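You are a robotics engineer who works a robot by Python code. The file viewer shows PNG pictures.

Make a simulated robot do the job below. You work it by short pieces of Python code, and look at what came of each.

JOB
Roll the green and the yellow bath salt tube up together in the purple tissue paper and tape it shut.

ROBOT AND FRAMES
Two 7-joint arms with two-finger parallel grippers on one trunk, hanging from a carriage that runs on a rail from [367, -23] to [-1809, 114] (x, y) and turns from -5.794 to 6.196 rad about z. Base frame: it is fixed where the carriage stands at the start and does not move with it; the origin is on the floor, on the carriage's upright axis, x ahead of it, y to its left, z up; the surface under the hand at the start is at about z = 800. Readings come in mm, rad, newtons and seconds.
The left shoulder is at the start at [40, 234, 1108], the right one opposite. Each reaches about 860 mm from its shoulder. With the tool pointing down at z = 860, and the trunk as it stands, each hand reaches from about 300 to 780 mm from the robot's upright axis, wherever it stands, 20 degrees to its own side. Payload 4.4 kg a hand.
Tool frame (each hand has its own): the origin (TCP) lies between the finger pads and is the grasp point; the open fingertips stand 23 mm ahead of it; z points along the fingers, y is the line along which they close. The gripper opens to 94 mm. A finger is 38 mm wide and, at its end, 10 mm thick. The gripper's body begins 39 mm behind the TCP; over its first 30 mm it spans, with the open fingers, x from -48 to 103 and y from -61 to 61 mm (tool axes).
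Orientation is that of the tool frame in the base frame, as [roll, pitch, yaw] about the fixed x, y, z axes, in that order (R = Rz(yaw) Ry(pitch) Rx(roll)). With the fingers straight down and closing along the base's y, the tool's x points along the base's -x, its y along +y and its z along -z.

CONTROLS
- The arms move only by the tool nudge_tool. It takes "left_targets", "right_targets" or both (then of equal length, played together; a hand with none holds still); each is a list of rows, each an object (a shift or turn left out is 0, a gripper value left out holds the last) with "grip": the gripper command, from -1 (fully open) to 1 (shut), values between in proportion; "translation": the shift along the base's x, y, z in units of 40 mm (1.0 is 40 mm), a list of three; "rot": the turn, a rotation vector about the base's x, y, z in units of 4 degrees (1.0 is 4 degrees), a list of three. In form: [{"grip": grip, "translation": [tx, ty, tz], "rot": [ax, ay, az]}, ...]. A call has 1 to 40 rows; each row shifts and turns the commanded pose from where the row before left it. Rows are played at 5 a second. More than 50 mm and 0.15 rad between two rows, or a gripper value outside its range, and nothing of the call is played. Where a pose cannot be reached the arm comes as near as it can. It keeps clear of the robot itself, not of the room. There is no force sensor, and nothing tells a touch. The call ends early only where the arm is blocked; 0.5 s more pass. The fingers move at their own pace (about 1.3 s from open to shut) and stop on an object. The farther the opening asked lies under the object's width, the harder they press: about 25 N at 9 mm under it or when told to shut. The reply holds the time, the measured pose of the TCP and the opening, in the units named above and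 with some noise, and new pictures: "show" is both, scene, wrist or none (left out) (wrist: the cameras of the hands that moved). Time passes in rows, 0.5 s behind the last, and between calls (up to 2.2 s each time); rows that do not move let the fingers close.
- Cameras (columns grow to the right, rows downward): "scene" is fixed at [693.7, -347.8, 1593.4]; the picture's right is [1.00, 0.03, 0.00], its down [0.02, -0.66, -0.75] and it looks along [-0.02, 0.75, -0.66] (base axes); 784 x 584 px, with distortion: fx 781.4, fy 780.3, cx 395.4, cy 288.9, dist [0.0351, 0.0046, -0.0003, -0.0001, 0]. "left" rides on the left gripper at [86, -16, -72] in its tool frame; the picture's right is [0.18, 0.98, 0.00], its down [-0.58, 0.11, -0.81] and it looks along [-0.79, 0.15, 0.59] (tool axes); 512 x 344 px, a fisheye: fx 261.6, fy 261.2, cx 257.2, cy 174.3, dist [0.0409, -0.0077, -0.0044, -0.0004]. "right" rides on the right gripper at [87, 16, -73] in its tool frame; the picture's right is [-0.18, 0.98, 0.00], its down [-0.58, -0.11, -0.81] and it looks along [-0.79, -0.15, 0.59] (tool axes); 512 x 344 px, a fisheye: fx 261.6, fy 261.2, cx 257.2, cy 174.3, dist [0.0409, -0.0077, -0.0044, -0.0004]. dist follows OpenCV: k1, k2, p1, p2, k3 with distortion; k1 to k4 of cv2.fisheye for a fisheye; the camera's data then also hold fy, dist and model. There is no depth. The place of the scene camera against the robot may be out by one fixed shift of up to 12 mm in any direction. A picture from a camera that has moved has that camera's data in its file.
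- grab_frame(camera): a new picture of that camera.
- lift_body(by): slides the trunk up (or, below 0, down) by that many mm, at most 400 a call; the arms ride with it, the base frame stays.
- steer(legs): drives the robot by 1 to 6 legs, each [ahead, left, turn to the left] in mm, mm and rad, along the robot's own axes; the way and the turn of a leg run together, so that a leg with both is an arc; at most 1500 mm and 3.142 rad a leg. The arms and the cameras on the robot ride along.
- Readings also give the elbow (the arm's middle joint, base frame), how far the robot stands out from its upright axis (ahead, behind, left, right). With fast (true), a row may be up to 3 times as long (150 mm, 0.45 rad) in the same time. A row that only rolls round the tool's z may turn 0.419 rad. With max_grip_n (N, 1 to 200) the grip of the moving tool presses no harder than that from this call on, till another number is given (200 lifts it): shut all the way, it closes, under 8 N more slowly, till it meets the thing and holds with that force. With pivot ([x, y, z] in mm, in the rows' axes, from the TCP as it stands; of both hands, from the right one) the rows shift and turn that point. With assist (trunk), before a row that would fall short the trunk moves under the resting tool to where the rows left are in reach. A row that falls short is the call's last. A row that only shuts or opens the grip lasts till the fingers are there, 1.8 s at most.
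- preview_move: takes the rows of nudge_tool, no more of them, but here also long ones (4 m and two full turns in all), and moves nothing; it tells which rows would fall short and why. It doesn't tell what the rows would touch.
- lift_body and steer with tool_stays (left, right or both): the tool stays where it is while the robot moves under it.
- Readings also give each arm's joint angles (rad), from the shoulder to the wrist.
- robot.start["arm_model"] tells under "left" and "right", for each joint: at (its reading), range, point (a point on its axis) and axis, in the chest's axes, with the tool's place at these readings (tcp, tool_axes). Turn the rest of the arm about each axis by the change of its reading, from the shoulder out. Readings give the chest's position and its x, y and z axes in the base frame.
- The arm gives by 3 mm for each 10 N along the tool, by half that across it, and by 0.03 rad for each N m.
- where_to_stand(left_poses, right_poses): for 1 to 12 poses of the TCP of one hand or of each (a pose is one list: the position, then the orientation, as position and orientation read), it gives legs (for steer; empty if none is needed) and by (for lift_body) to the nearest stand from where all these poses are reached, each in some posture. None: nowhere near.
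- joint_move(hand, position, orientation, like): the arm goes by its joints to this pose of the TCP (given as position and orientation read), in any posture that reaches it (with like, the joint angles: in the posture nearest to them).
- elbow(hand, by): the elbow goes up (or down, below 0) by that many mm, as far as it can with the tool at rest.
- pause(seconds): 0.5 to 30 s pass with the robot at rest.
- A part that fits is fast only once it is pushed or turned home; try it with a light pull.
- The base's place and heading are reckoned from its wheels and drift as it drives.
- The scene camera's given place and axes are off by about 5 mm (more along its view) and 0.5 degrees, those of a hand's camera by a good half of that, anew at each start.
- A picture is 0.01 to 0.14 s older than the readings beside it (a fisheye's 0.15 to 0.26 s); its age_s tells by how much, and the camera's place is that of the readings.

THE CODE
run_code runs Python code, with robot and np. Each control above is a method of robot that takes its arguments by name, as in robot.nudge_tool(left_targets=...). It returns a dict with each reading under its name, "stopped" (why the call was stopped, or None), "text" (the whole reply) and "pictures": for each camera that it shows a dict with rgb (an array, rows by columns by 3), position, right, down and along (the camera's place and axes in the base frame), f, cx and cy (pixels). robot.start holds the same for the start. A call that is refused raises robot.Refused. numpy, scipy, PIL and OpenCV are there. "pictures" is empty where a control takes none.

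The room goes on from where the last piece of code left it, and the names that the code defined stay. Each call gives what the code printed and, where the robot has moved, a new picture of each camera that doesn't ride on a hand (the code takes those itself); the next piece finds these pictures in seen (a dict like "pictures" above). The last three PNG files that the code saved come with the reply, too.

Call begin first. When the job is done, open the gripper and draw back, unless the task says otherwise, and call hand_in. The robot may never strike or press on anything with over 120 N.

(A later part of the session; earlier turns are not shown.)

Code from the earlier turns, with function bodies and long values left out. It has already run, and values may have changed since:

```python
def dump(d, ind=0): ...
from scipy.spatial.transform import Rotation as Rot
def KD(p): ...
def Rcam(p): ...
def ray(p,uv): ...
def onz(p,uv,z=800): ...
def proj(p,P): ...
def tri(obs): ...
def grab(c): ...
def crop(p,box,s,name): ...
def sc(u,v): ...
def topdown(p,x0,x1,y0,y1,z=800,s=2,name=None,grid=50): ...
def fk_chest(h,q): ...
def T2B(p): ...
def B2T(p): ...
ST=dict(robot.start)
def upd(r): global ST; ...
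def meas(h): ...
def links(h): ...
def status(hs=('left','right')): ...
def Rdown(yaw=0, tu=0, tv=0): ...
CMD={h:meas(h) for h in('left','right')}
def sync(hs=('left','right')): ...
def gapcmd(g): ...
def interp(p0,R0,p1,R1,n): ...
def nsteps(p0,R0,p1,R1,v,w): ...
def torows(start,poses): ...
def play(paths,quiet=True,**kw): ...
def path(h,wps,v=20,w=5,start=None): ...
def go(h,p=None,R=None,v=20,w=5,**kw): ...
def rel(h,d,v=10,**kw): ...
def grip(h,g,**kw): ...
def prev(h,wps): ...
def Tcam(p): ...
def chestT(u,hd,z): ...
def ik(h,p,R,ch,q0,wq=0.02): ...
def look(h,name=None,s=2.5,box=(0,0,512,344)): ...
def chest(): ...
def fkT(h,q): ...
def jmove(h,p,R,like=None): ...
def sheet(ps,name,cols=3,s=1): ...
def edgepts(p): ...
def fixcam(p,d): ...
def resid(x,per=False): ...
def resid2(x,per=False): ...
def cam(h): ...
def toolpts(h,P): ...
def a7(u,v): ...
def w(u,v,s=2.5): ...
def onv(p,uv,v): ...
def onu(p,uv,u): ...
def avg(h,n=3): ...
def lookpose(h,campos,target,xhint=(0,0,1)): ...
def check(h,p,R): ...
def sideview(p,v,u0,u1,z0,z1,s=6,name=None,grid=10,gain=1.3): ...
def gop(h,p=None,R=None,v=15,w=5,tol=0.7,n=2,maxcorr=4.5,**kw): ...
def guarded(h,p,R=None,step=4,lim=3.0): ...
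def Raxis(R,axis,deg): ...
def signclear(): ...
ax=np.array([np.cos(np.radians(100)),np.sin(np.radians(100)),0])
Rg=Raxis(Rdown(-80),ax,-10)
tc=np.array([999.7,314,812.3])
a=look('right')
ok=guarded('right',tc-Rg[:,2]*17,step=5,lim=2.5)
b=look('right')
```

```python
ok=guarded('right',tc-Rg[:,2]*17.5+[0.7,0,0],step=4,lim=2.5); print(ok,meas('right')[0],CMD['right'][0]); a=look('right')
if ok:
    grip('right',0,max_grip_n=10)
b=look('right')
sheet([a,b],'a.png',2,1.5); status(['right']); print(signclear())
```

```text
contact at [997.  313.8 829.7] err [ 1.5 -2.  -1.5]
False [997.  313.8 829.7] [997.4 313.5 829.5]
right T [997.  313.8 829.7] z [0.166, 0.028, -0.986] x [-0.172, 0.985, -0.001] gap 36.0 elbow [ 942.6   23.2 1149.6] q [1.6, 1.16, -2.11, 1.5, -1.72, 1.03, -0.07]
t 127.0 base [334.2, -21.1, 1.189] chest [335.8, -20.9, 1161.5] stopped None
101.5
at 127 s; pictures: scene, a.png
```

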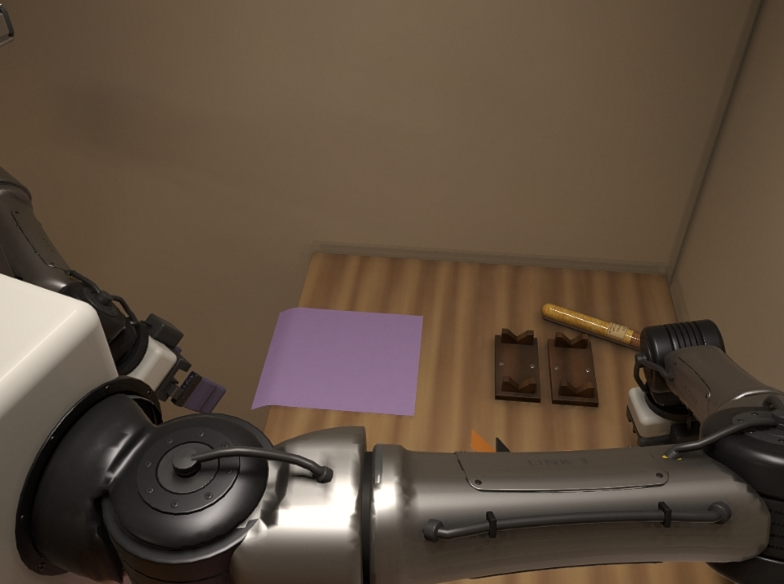

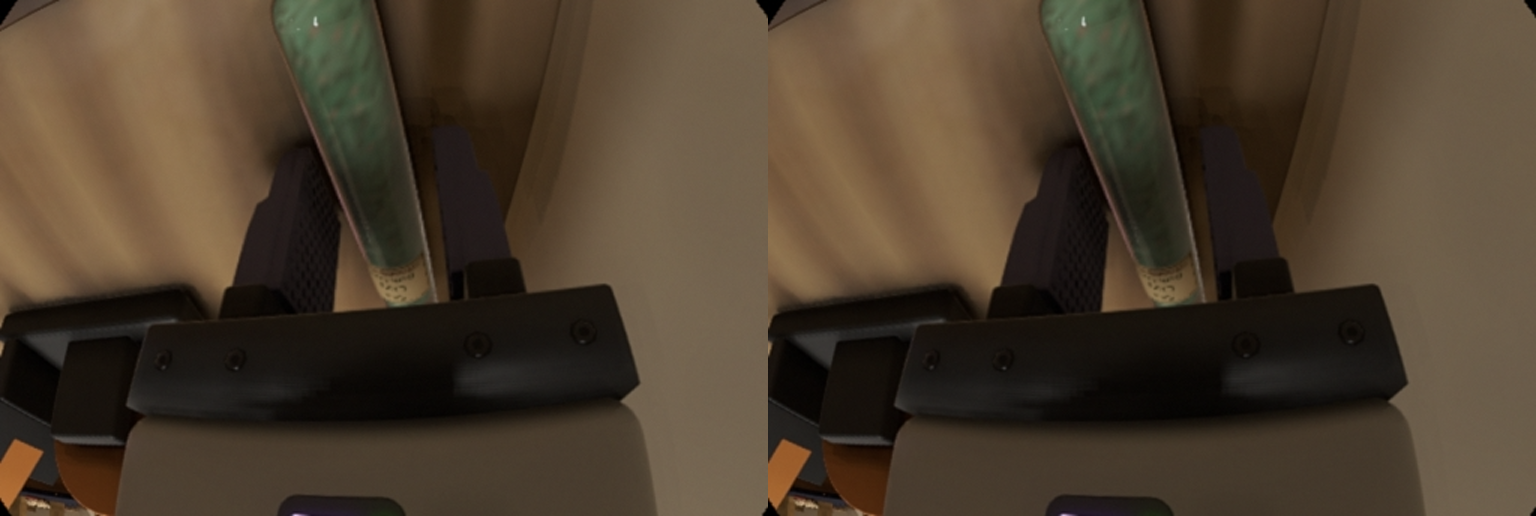

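```python
def guarded(h,p,R=None,step=4,lim=3.5):
    p=np.array(p,float); R=CMD[h][1] if R is None else R
    d=p-CMD[h][0]; d=d/max(np.linalg.norm(d),1e-9)
    for ps in path(h,[(p,R)],step,3):
        play({h:[ps]})
        e=meas(h)[0]-CMD[h][0]
        if -e@d>lim or np.linalg.norm(e)>lim+2.5:
            print('contact at',meas(h)[0],'err',e); return False
    return True
grip('right',0,max_grip_n=10); print(ST['right_finger_gap'])
rel('right',[-5,0,25],v=6); a=look('right'); print(ST['right_finger_gap'])
if 20<ST['right_finger_gap']<27:
    play({'right':path('right',[([975,350,900],None),([900,420,910],Rdown(-88)),([592,452,890],Rdown(-90))],v=18,w=4)})
    robot.pause(seconds=0.5)
b=look('right'); c=look('left'); s_=cam('scene')
sheet([a,b,c],'a.png',2,1.5); status()
```

```text
24.9
24.8
left T [396.8 326.3 881.2] z [0.433, 0.37, -0.822] x [-0.51, -0.652, -0.561] gap 94.0 elbow [  84.2  472.6 1081.2] q [1.35, 0.5, -1.98, 2.46, 0.43, -1.4, 1.77]
right T [589.8 450.7 890.5] z [-0.01, 0.003, -1.0] x [0.002, 1.0, 0.003] gap 24.8 elbow [ 820.9  247.4 1171.8] q [1.61, 0.48, -1.96, 1.74, -1.6, 1.19, 0.95]
t 135.7 base [334.1, -21.1, 1.189] chest [335.3, -20.9, 1169.5] stopped None
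at 136 s; pictures: scene, a.png
```

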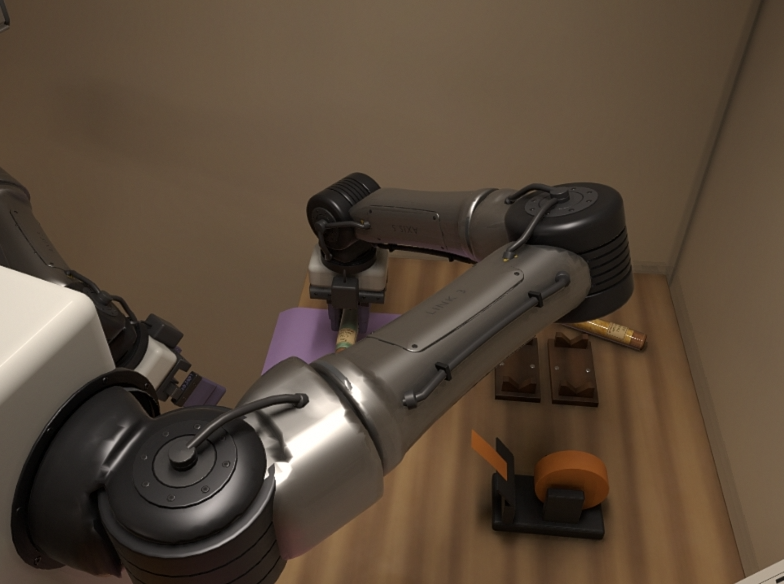

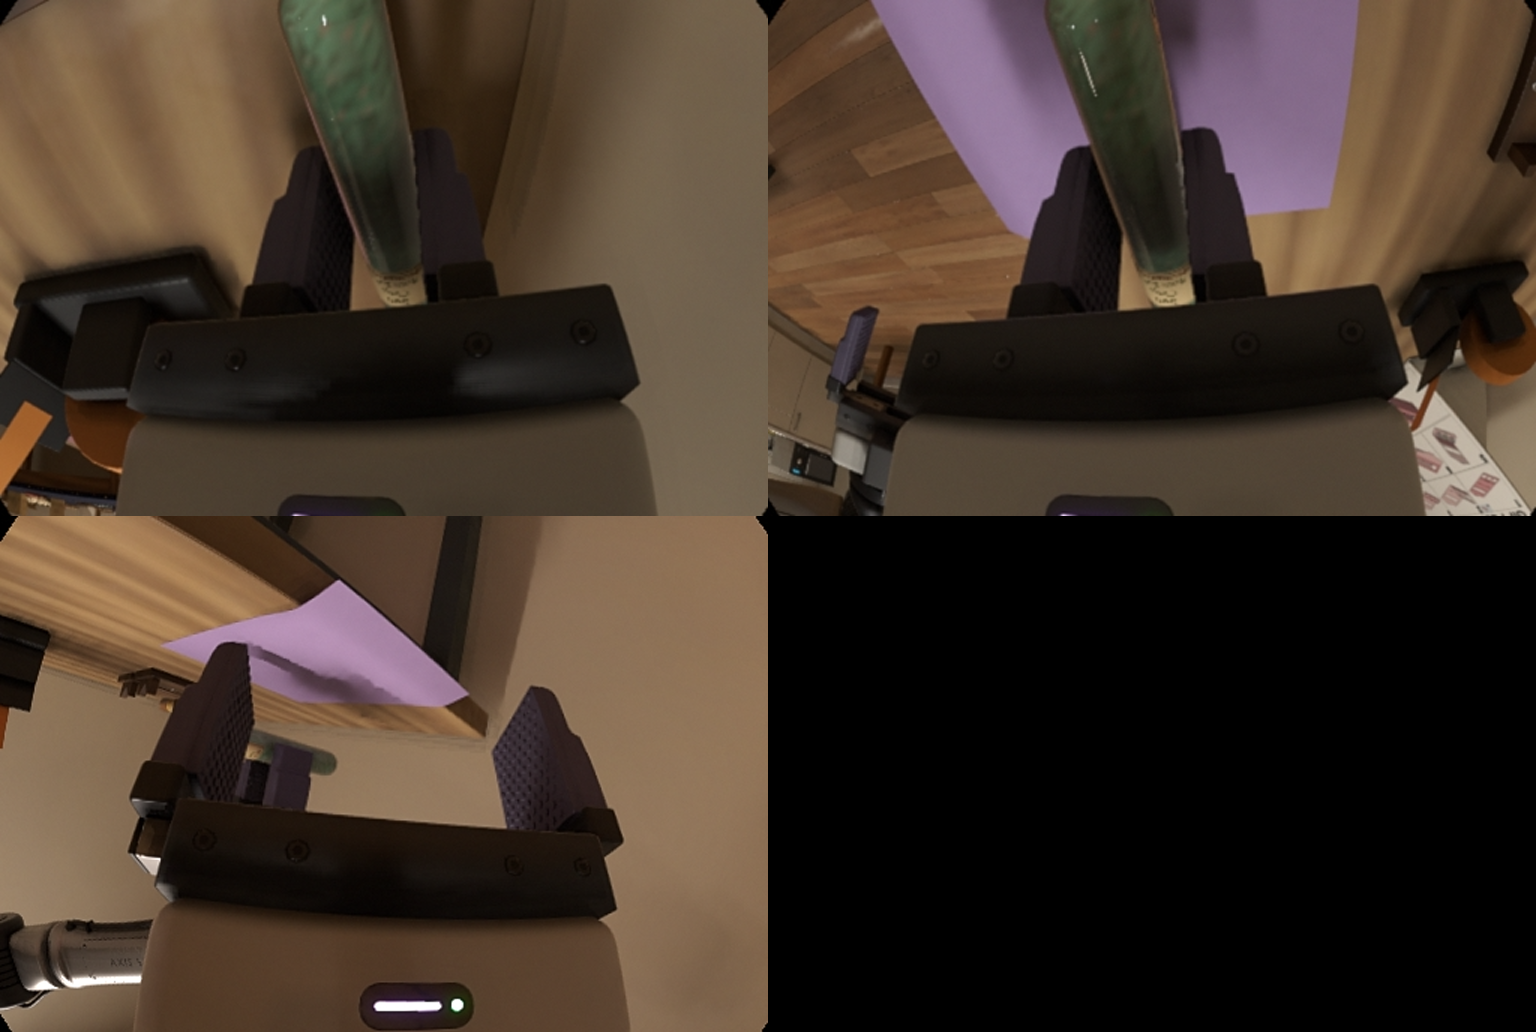

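```python
gop('right',[590,453,840],Rdown(-90),v=12)
for z in (836,833,831.5,830.5,829.5,828.5):
    go('right',[590,453,z]); m=meas('right')[0]; print(z,m)
    if m[2]-z>1.3: break
grip('right',32); robot.pause(seconds=0.5); a=look('right')
robot.pause(seconds=1.0); b=look('right')
rel('right',[0,0,30],v=6); robot.pause(seconds=1.0); c=look('right'); d=look('left')
sheet([a,b,c,d],'a.png',2,1.5); status(['right'])
```

```text
836 [592.3 454.  837.8]
right T [591.2 453.8 867.2] z [-0.005, 0.004, -1.0] x [0.002, 1.0, 0.004] gap 31.8 elbow [ 816.1  252.5 1154.1] q [1.56, 0.46, -1.96, 1.7, -1.63, 1.18, 0.94]
t 142.9 base [334.2, -21.1, 1.189] chest [335.3, -20.9, 1169.5] stopped None
at 144 s; pictures: scene, a.png
```

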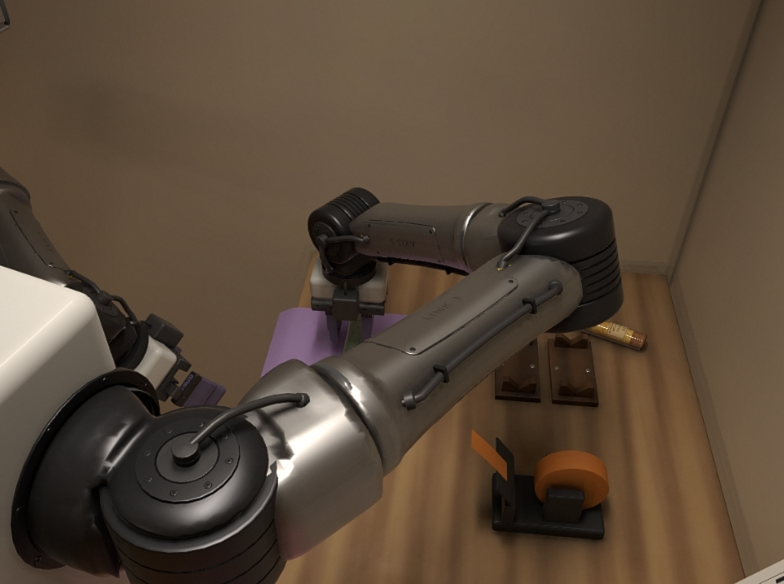

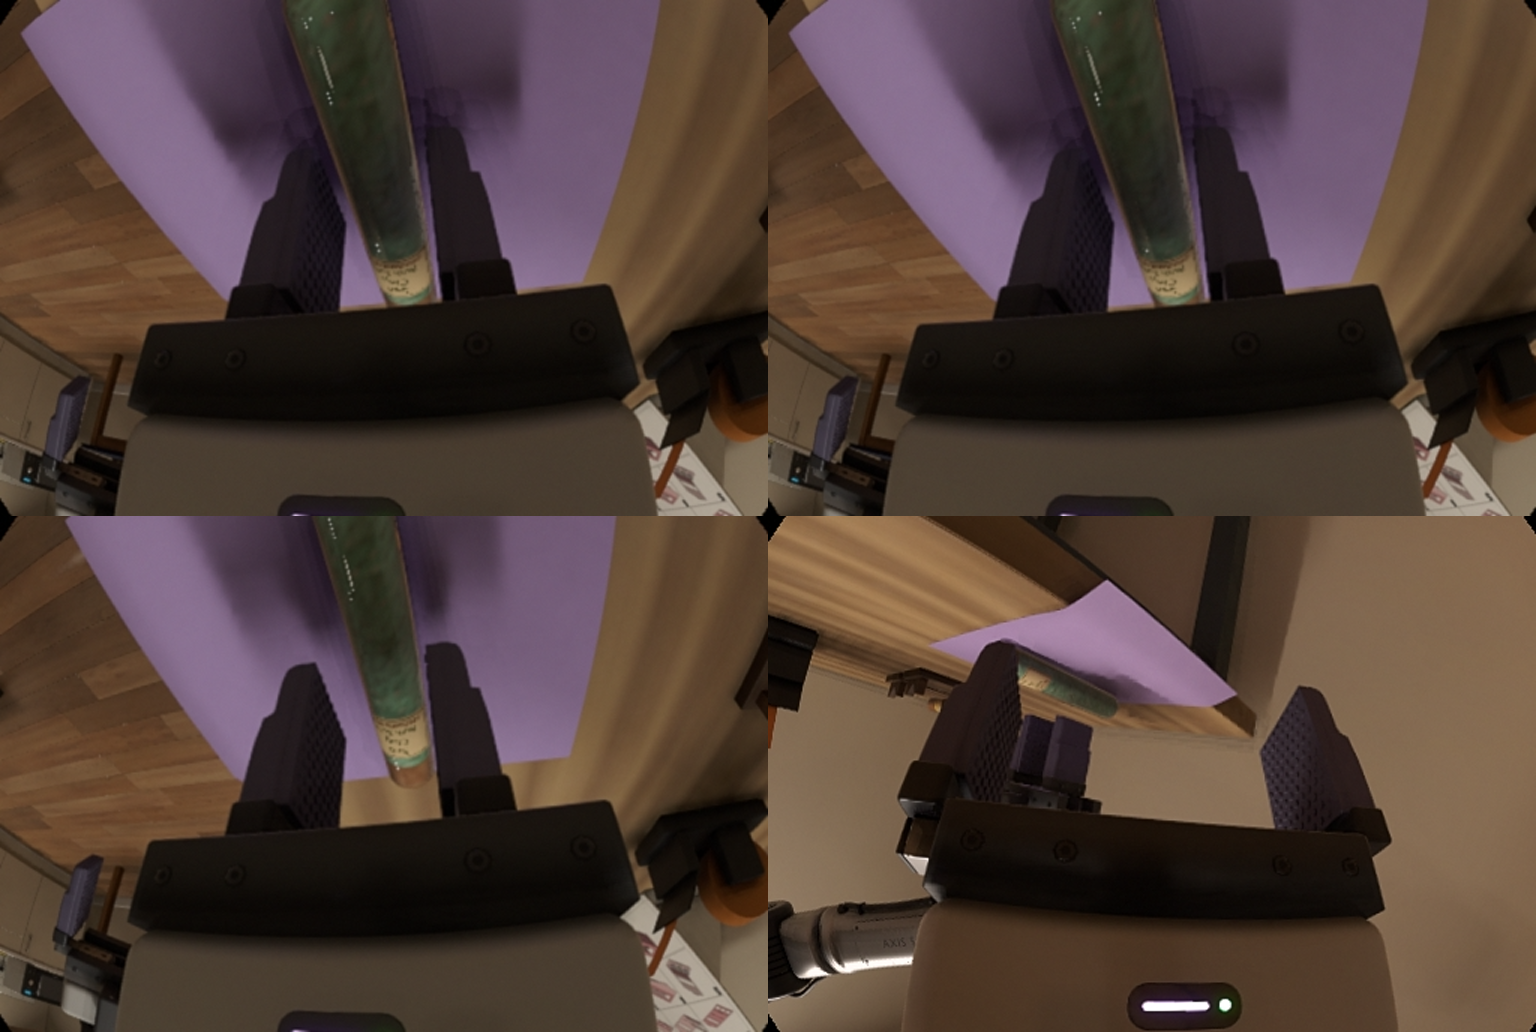

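```python
grip('right',37)
play({'right':path('right',[([600,450,920],None),([800,470,920],Rdown(-45)),([925,532,885],Rdown(-21.5))],v=22,w=6)})
gop('right'); robot.pause(seconds=0.5)
a=look('right','a.png'); topdown(a,830,1050,450,620,z=812.5,s=5,name='b.png',grid=10); status(['right'])
```

```text
right T [925.2 532.5 881.8] z [-0.005, -0.003, -1.0] x [-0.93, 0.368, 0.004] gap 37.0 elbow [ 838.2  226.7 1123. ] q [1.46, 0.55, -1.8, 0.69, -1.4, 1.31, -1.38]
t 151.5 base [334.2, -21.1, 1.189] chest [335.3, -21.0, 1169.5] stopped None
at 152 s; pictures: scene, a.png, b.png
```

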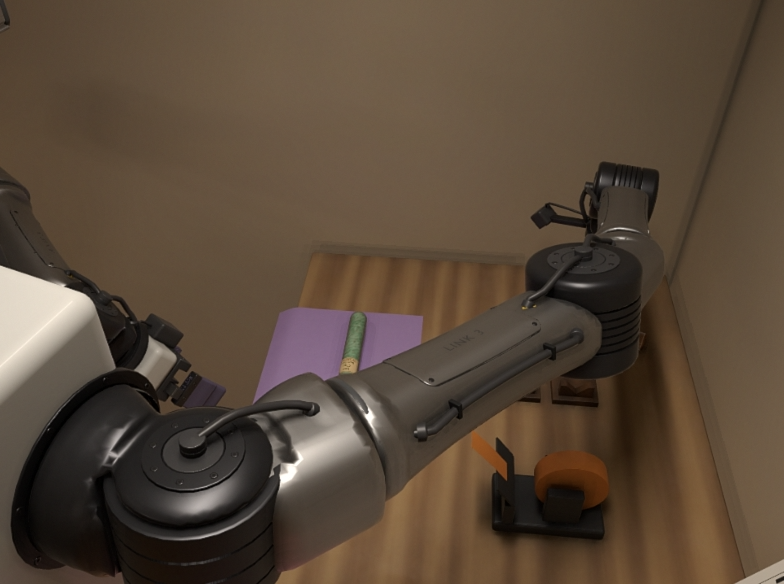

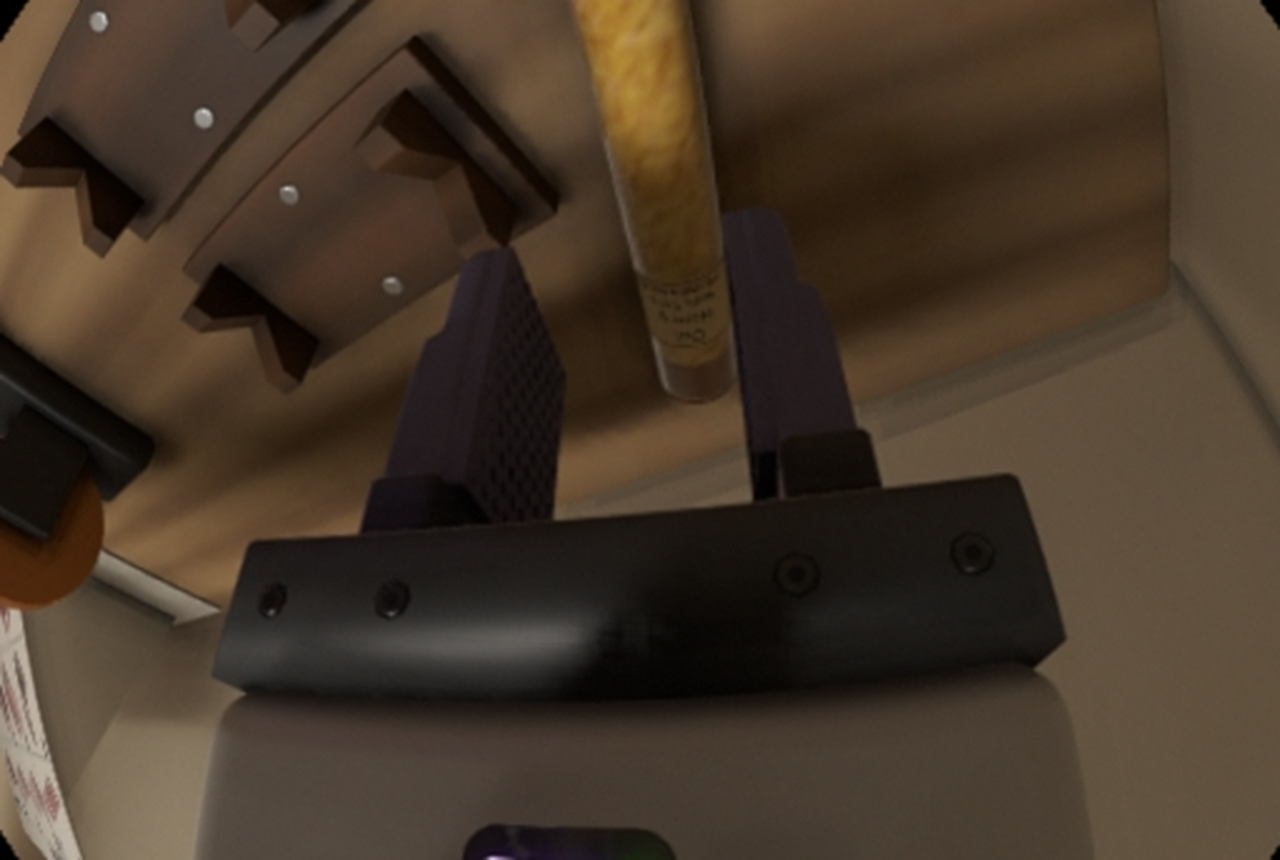

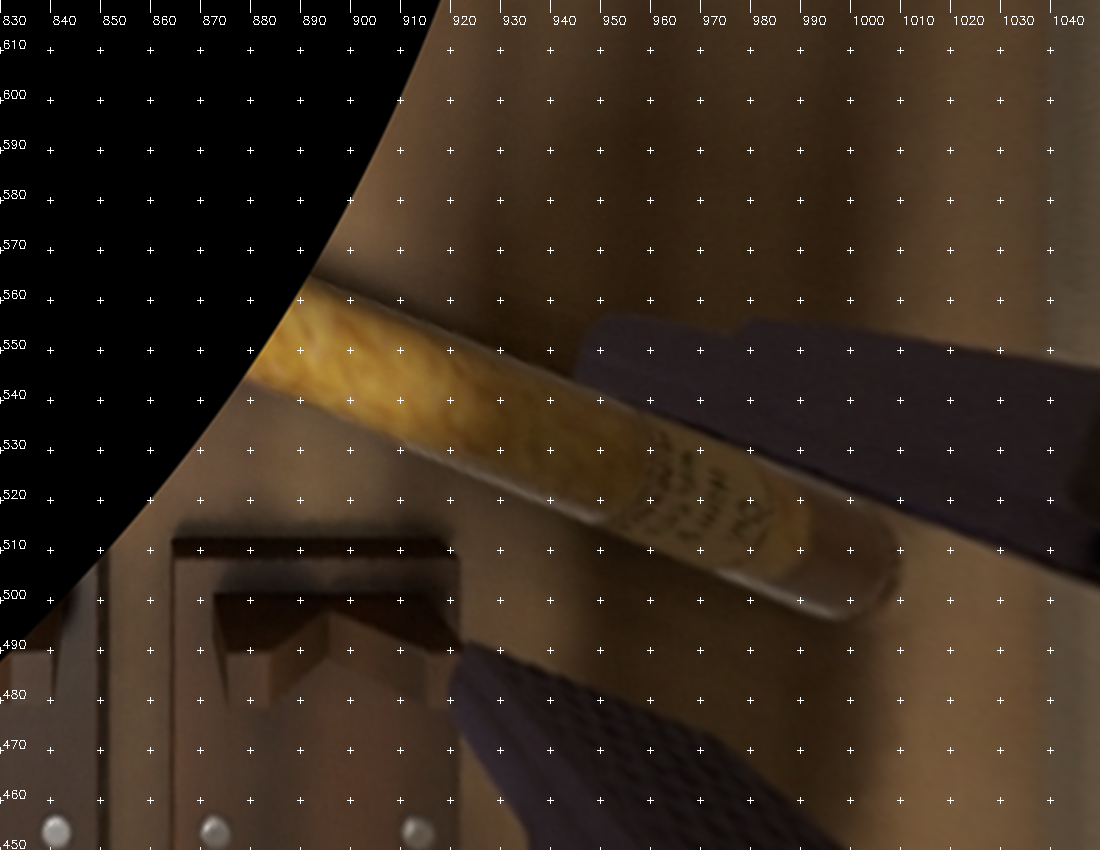

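```python
grip('right',34)
print(gop('right',[929.4,536.9,853],Rdown(-21.2),v=8)); robot.pause(seconds=1.0)
a=look('right','a.png'); topdown(a,830,1050,450,620,z=812.5,s=5,name='b.png',grid=10); status(['right'])
```

```text
[929.9 537.7 853.5]
right T [929.9 537.7 853.5] z [-0.0, 0.008, -1.0] x [-0.933, 0.359, 0.003] gap 33.7 elbow [ 820.4  240.1 1101.2] q [1.42, 0.49, -1.8, 0.57, -1.38, 1.28, -1.46]
t 155.1 base [334.2, -21.1, 1.189] chest [334.6, -20.8, 1159.3] stopped None
at 156 s; pictures: scene, a.png, b.png
```

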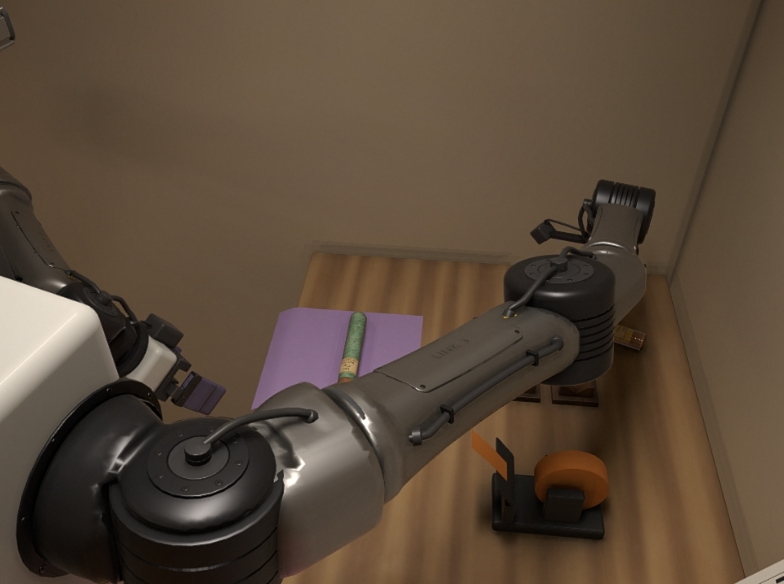

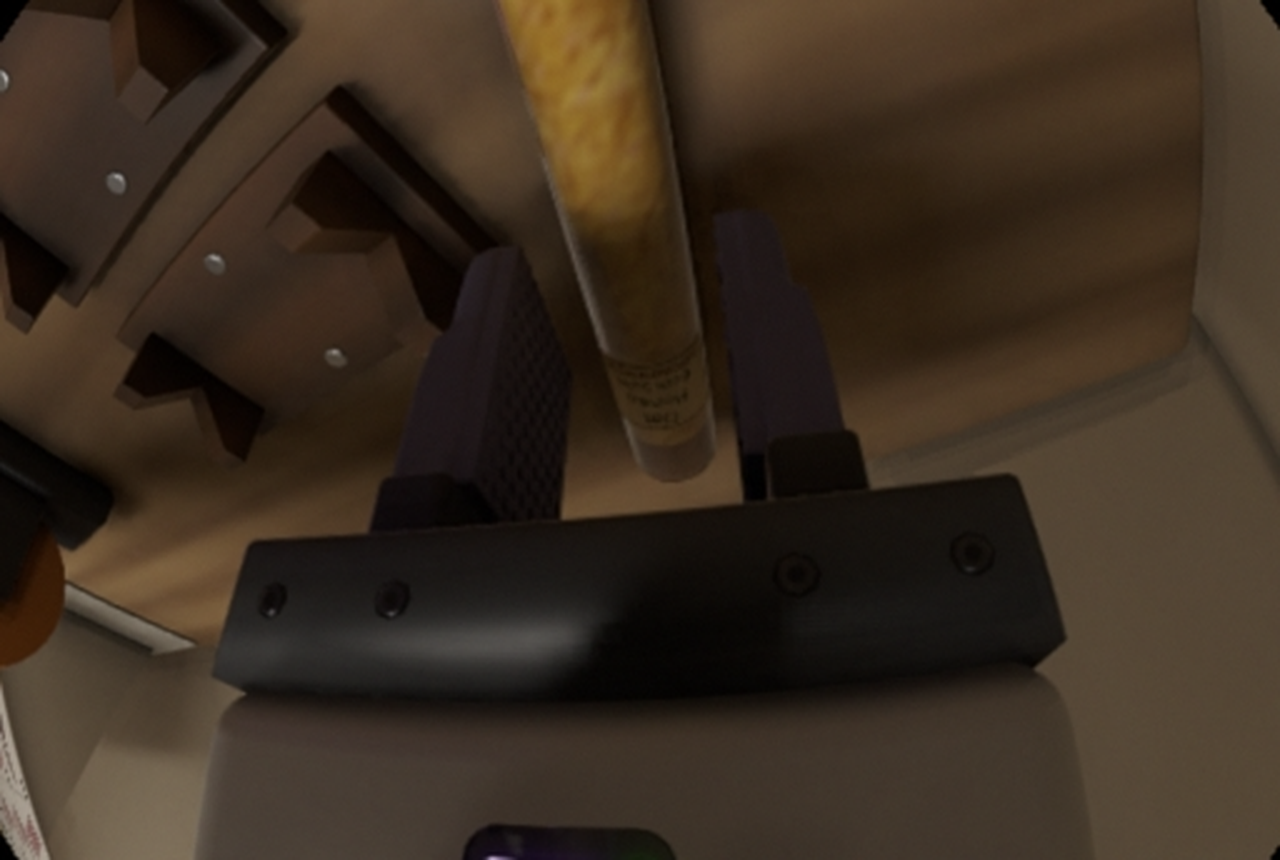

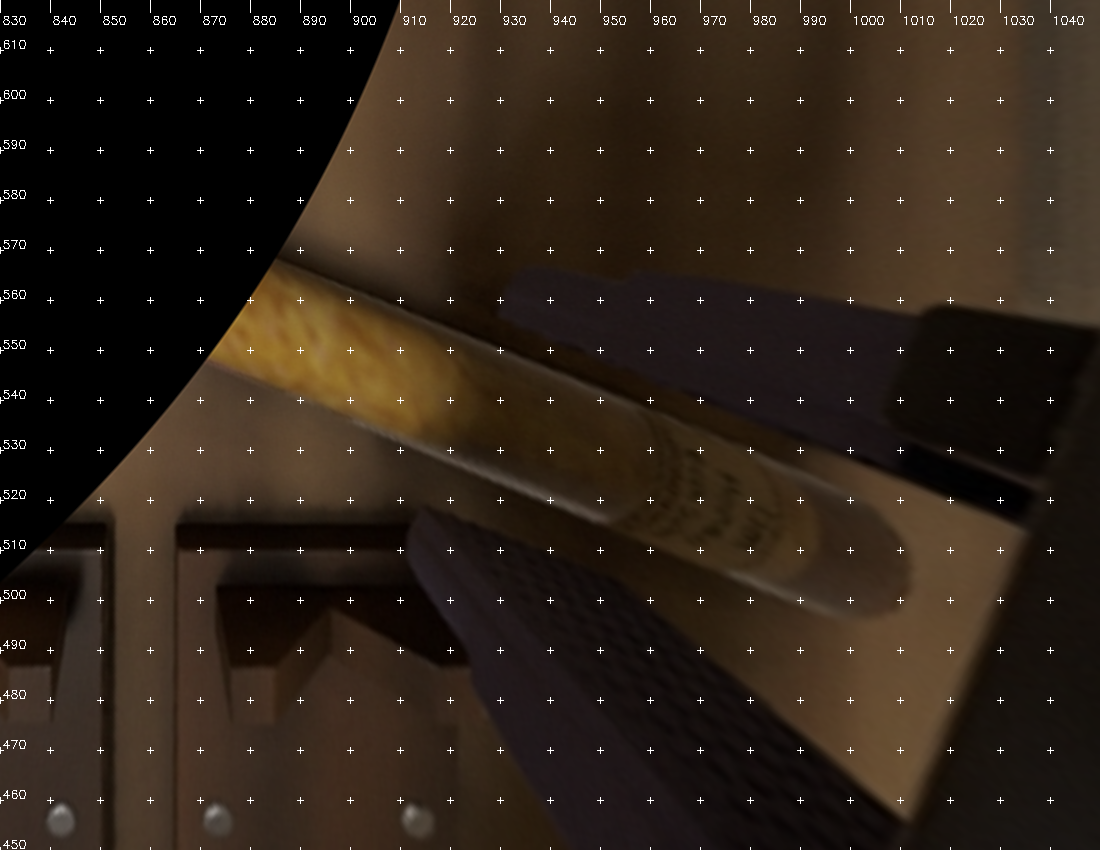

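```python
ok=guarded('right',[929.2,536.6,830],step=4); print(ok,meas('right')[0]); a=look('right')
if ok:
    grip('right',0,max_grip_n=10); zg=meas('right')[0][2]; print(ST['right_finger_gap'],zg)
    if 20<ST['right_finger_gap']<27:
        rel('right',[0,2,20],v=5); b=look('right')
        play({'right':path('right',[([920,530,900],None),([780,470,905],Rdown(-55)),([550,451,880],Rdown(-90))],v=18,w=4)})
        robot.pause(seconds=0.5)
c=look('right'); d=look('left')
sheet([a,b,c,d],'a.png',2,1.5); status(['right'])
topdown(cam('scene'),440,720,330,570,z=813,s=4,name='b.png',grid=10);
```

```text
True [929.5 537.4 829.2]
24.6 829.3
right T [551.8 452.4 879.1] z [0.007, -0.002, -1.0] x [-0.001, 1.0, -0.002] gap 24.6 elbow [ 798.4  264.4 1143.2] q [1.55, 0.41, -1.89, 1.74, -1.64, 1.26, 1.02]
t 167.5 base [334.2, -21.1, 1.189] chest [335.5, -21.3, 1159.5] stopped None
at 168 s; pictures: scene, a.png, b.png
```

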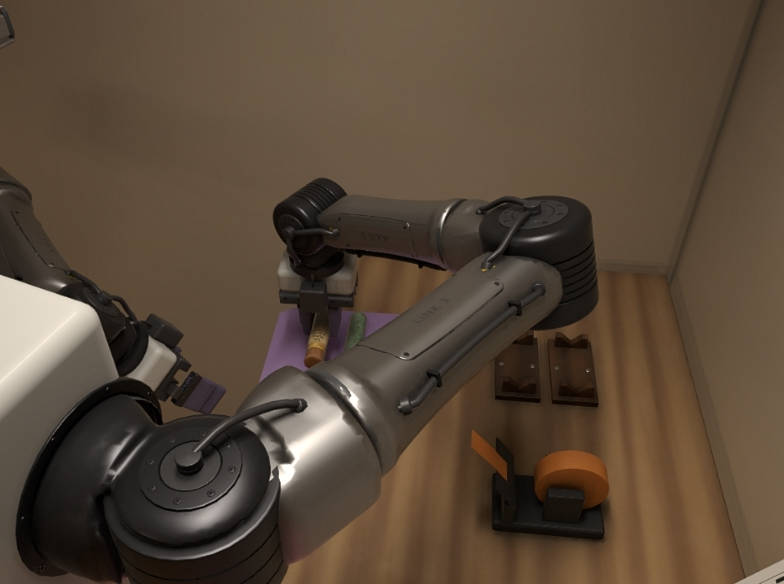

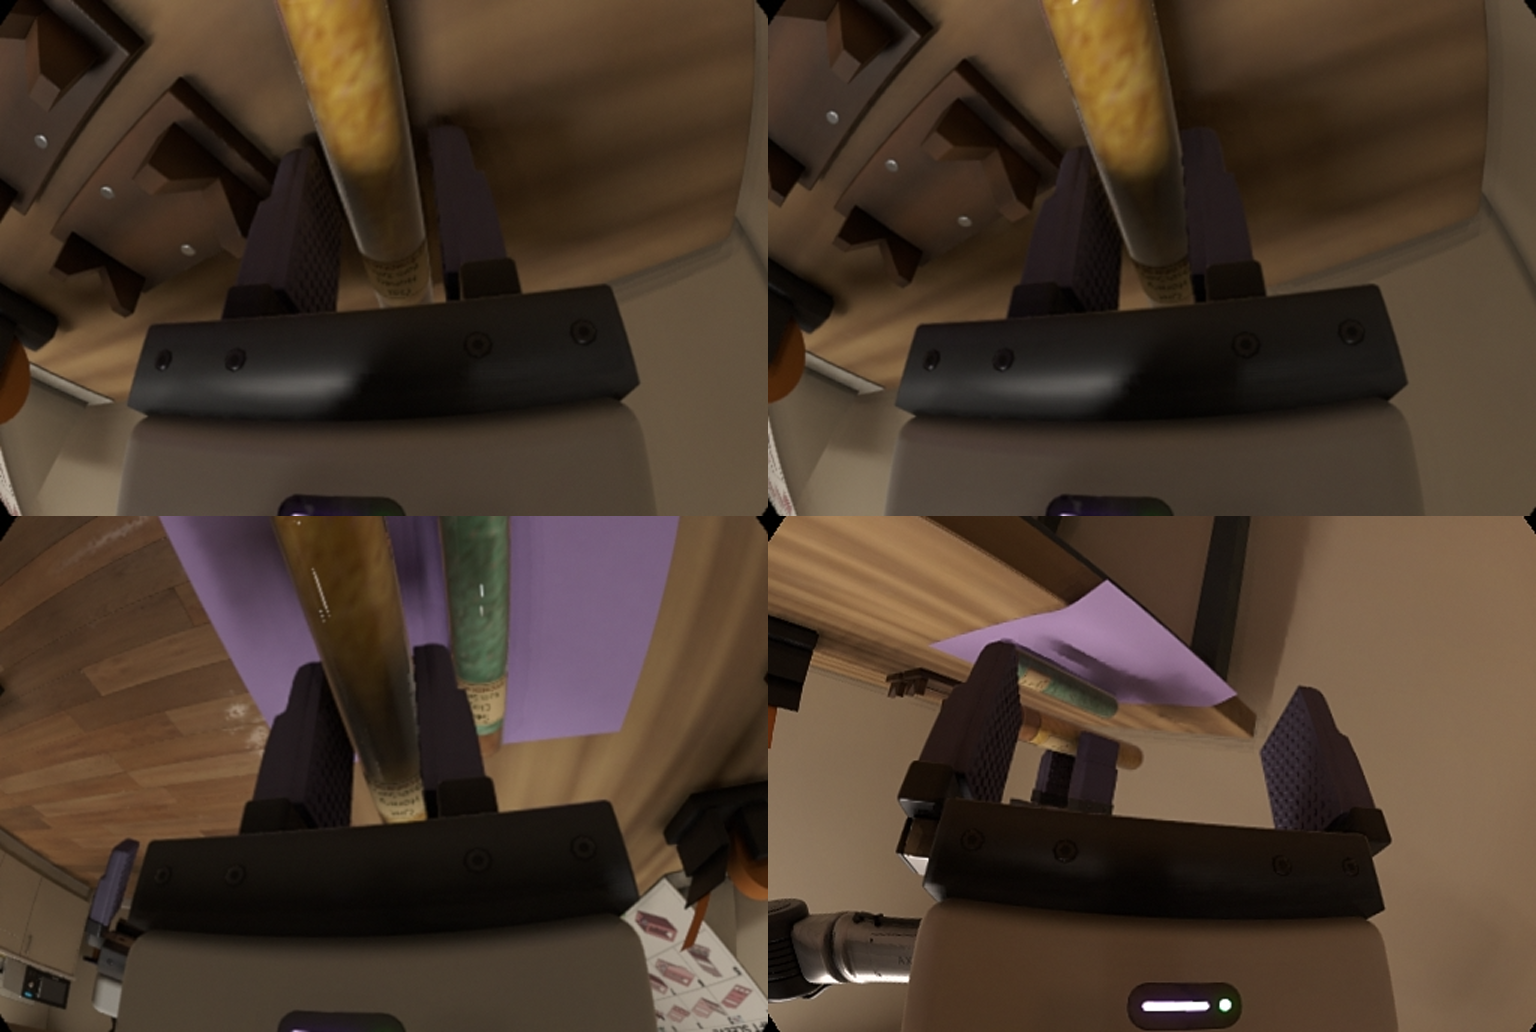

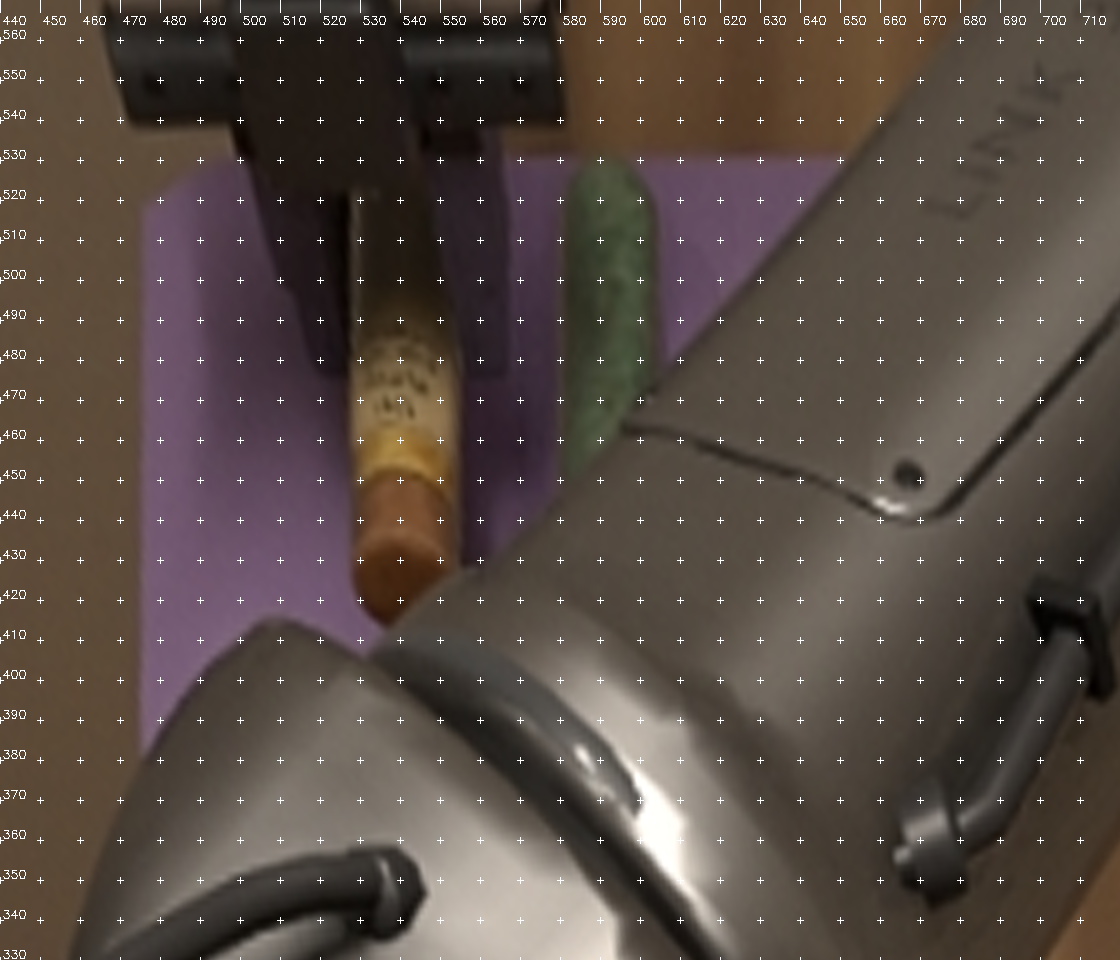

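```python
print(gop('right',[549,451,842],Rdown(-90),v=10))
ok=guarded('right',[549,451,829],step=3.3,lim=3.5); print(ok,meas('right')[0])
if meas('right')[0][2]<831.2:
    grip('right',31); robot.pause(seconds=1.0); a=look('right')
    rel('right',[0,0,30],v=6); rel('right',[15,0,40]); robot.pause(seconds=0.5)
c=look('right'); d=look('left')
sheet([a,c,d],'a.png',2,1.5); status(['right'])
topdown(c,440,720,330,570,z=813,s=4,name='b.png',grid=10);
```

```text
[549.3 451.3 842.2]
True [548.3 452.2 831.1]
right T [560.9 452.1 898.5] z [-0.005, 0.001, -1.0] x [0.008, 1.0, 0.001] gap 30.8 elbow [ 807.6  257.2 1152.9] q [1.57, 0.44, -1.85, 1.75, -1.62, 1.29, 1.0]
t 176.5 base [334.2, -21.1, 1.189] chest [335.3, -21.2, 1159.5] stopped None
at 177 s; pictures: scene, a.png, b.png
```

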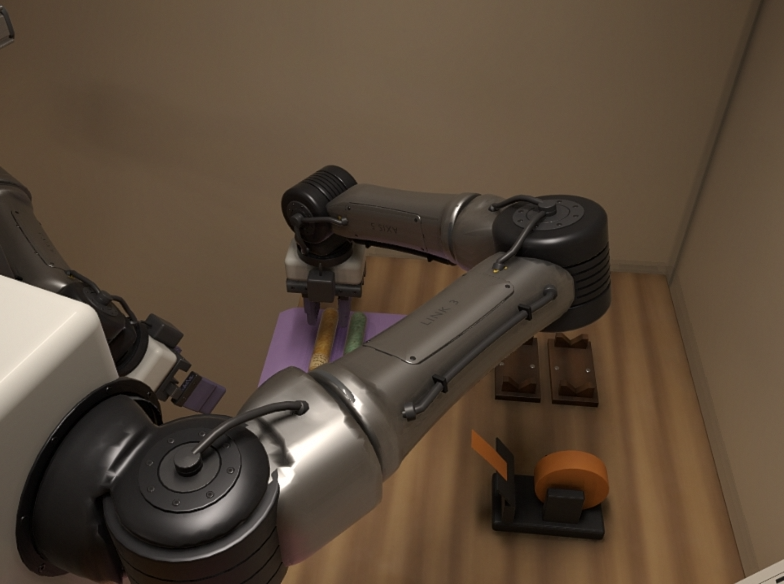

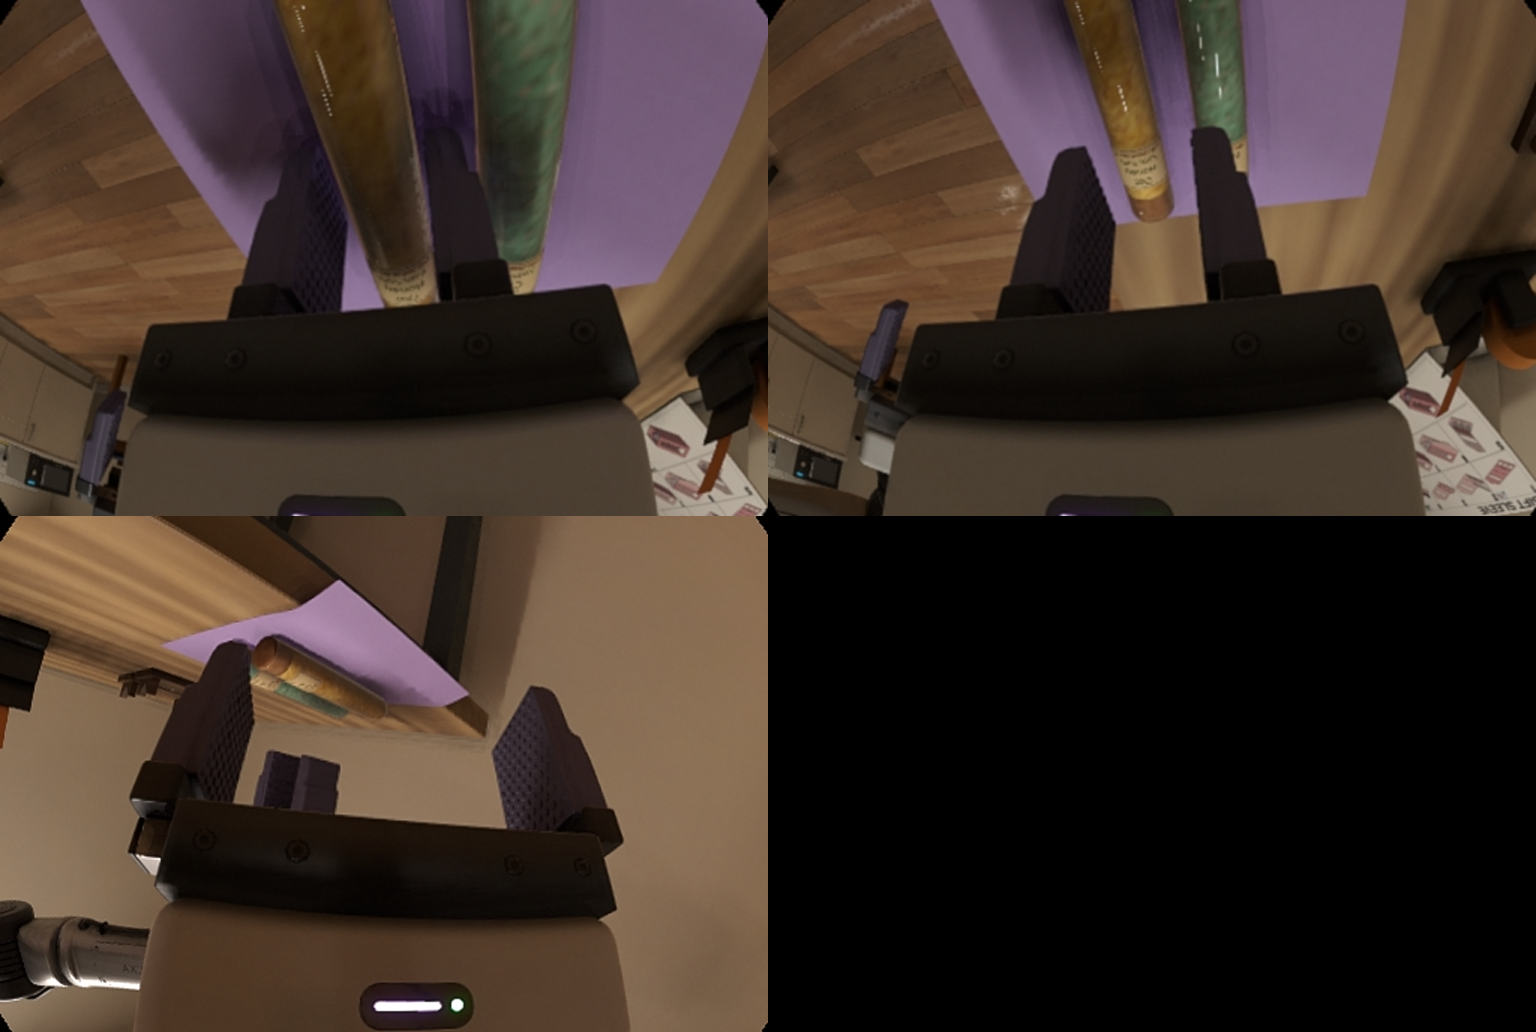

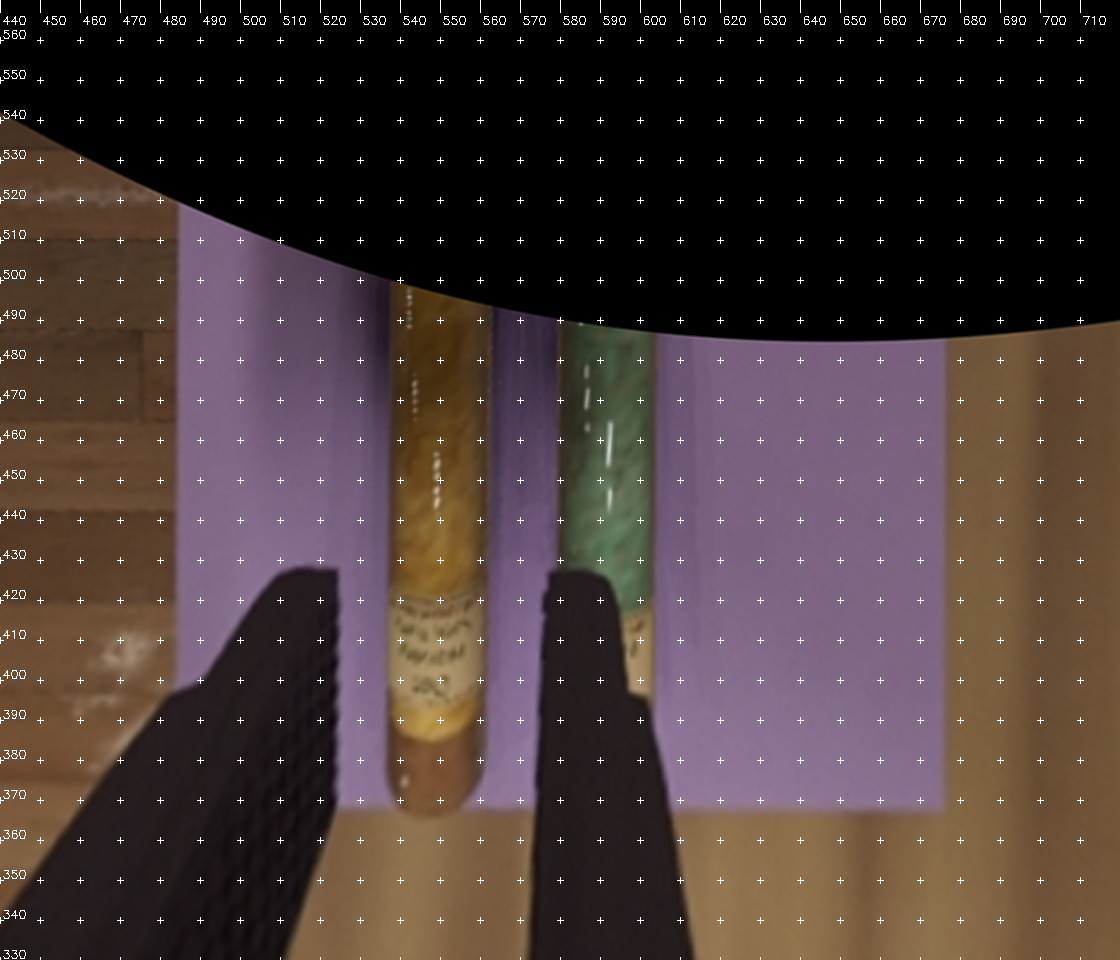

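```python
grip('right',80)
print(gop('right',[570,451,856],Rdown(-90),v=10))
ok=guarded('right',[570,451,829],step=5,lim=3.5); print(ok,meas('right')[0])
if ok:
    p_,R_=CMD['right']
    play({'right':[(p_,R_,g) for g in (72,68,64,60,56,53,49.5)]},max_grip_n=4); print(ST['right_finger_gap']); robot.pause(seconds=0.5); a=look('right')
    grip('right',60); robot.pause(seconds=0.5)
    rel('right',[0,0,30],v=6); rel('right',[0,0,30]); robot.pause(seconds=0.5)
c=look('right'); d=look('left')
sheet([a,c,d],'a.png',2,1.5); status(['right'])
topdown(c,440,720,330,570,z=813.5,s=4,name='b.png',grid=10);
```

```text
[571.3 451.3 856.1]
True [572.4 450.7 828.4]
51.2
right T [569.9 450.6 887.8] z [0.001, 0.0, -1.0] x [-0.001, 1.0, 0.0] gap 60.3 elbow [ 810.9  249.2 1145. ] q [1.55, 0.46, -1.86, 1.75, -1.64, 1.28, 0.98]
t 193.8 base [334.2, -21.1, 1.189] chest [336.2, -21.3, 1162.0] stopped None
at 194 s; pictures: scene, a.png, b.png
```

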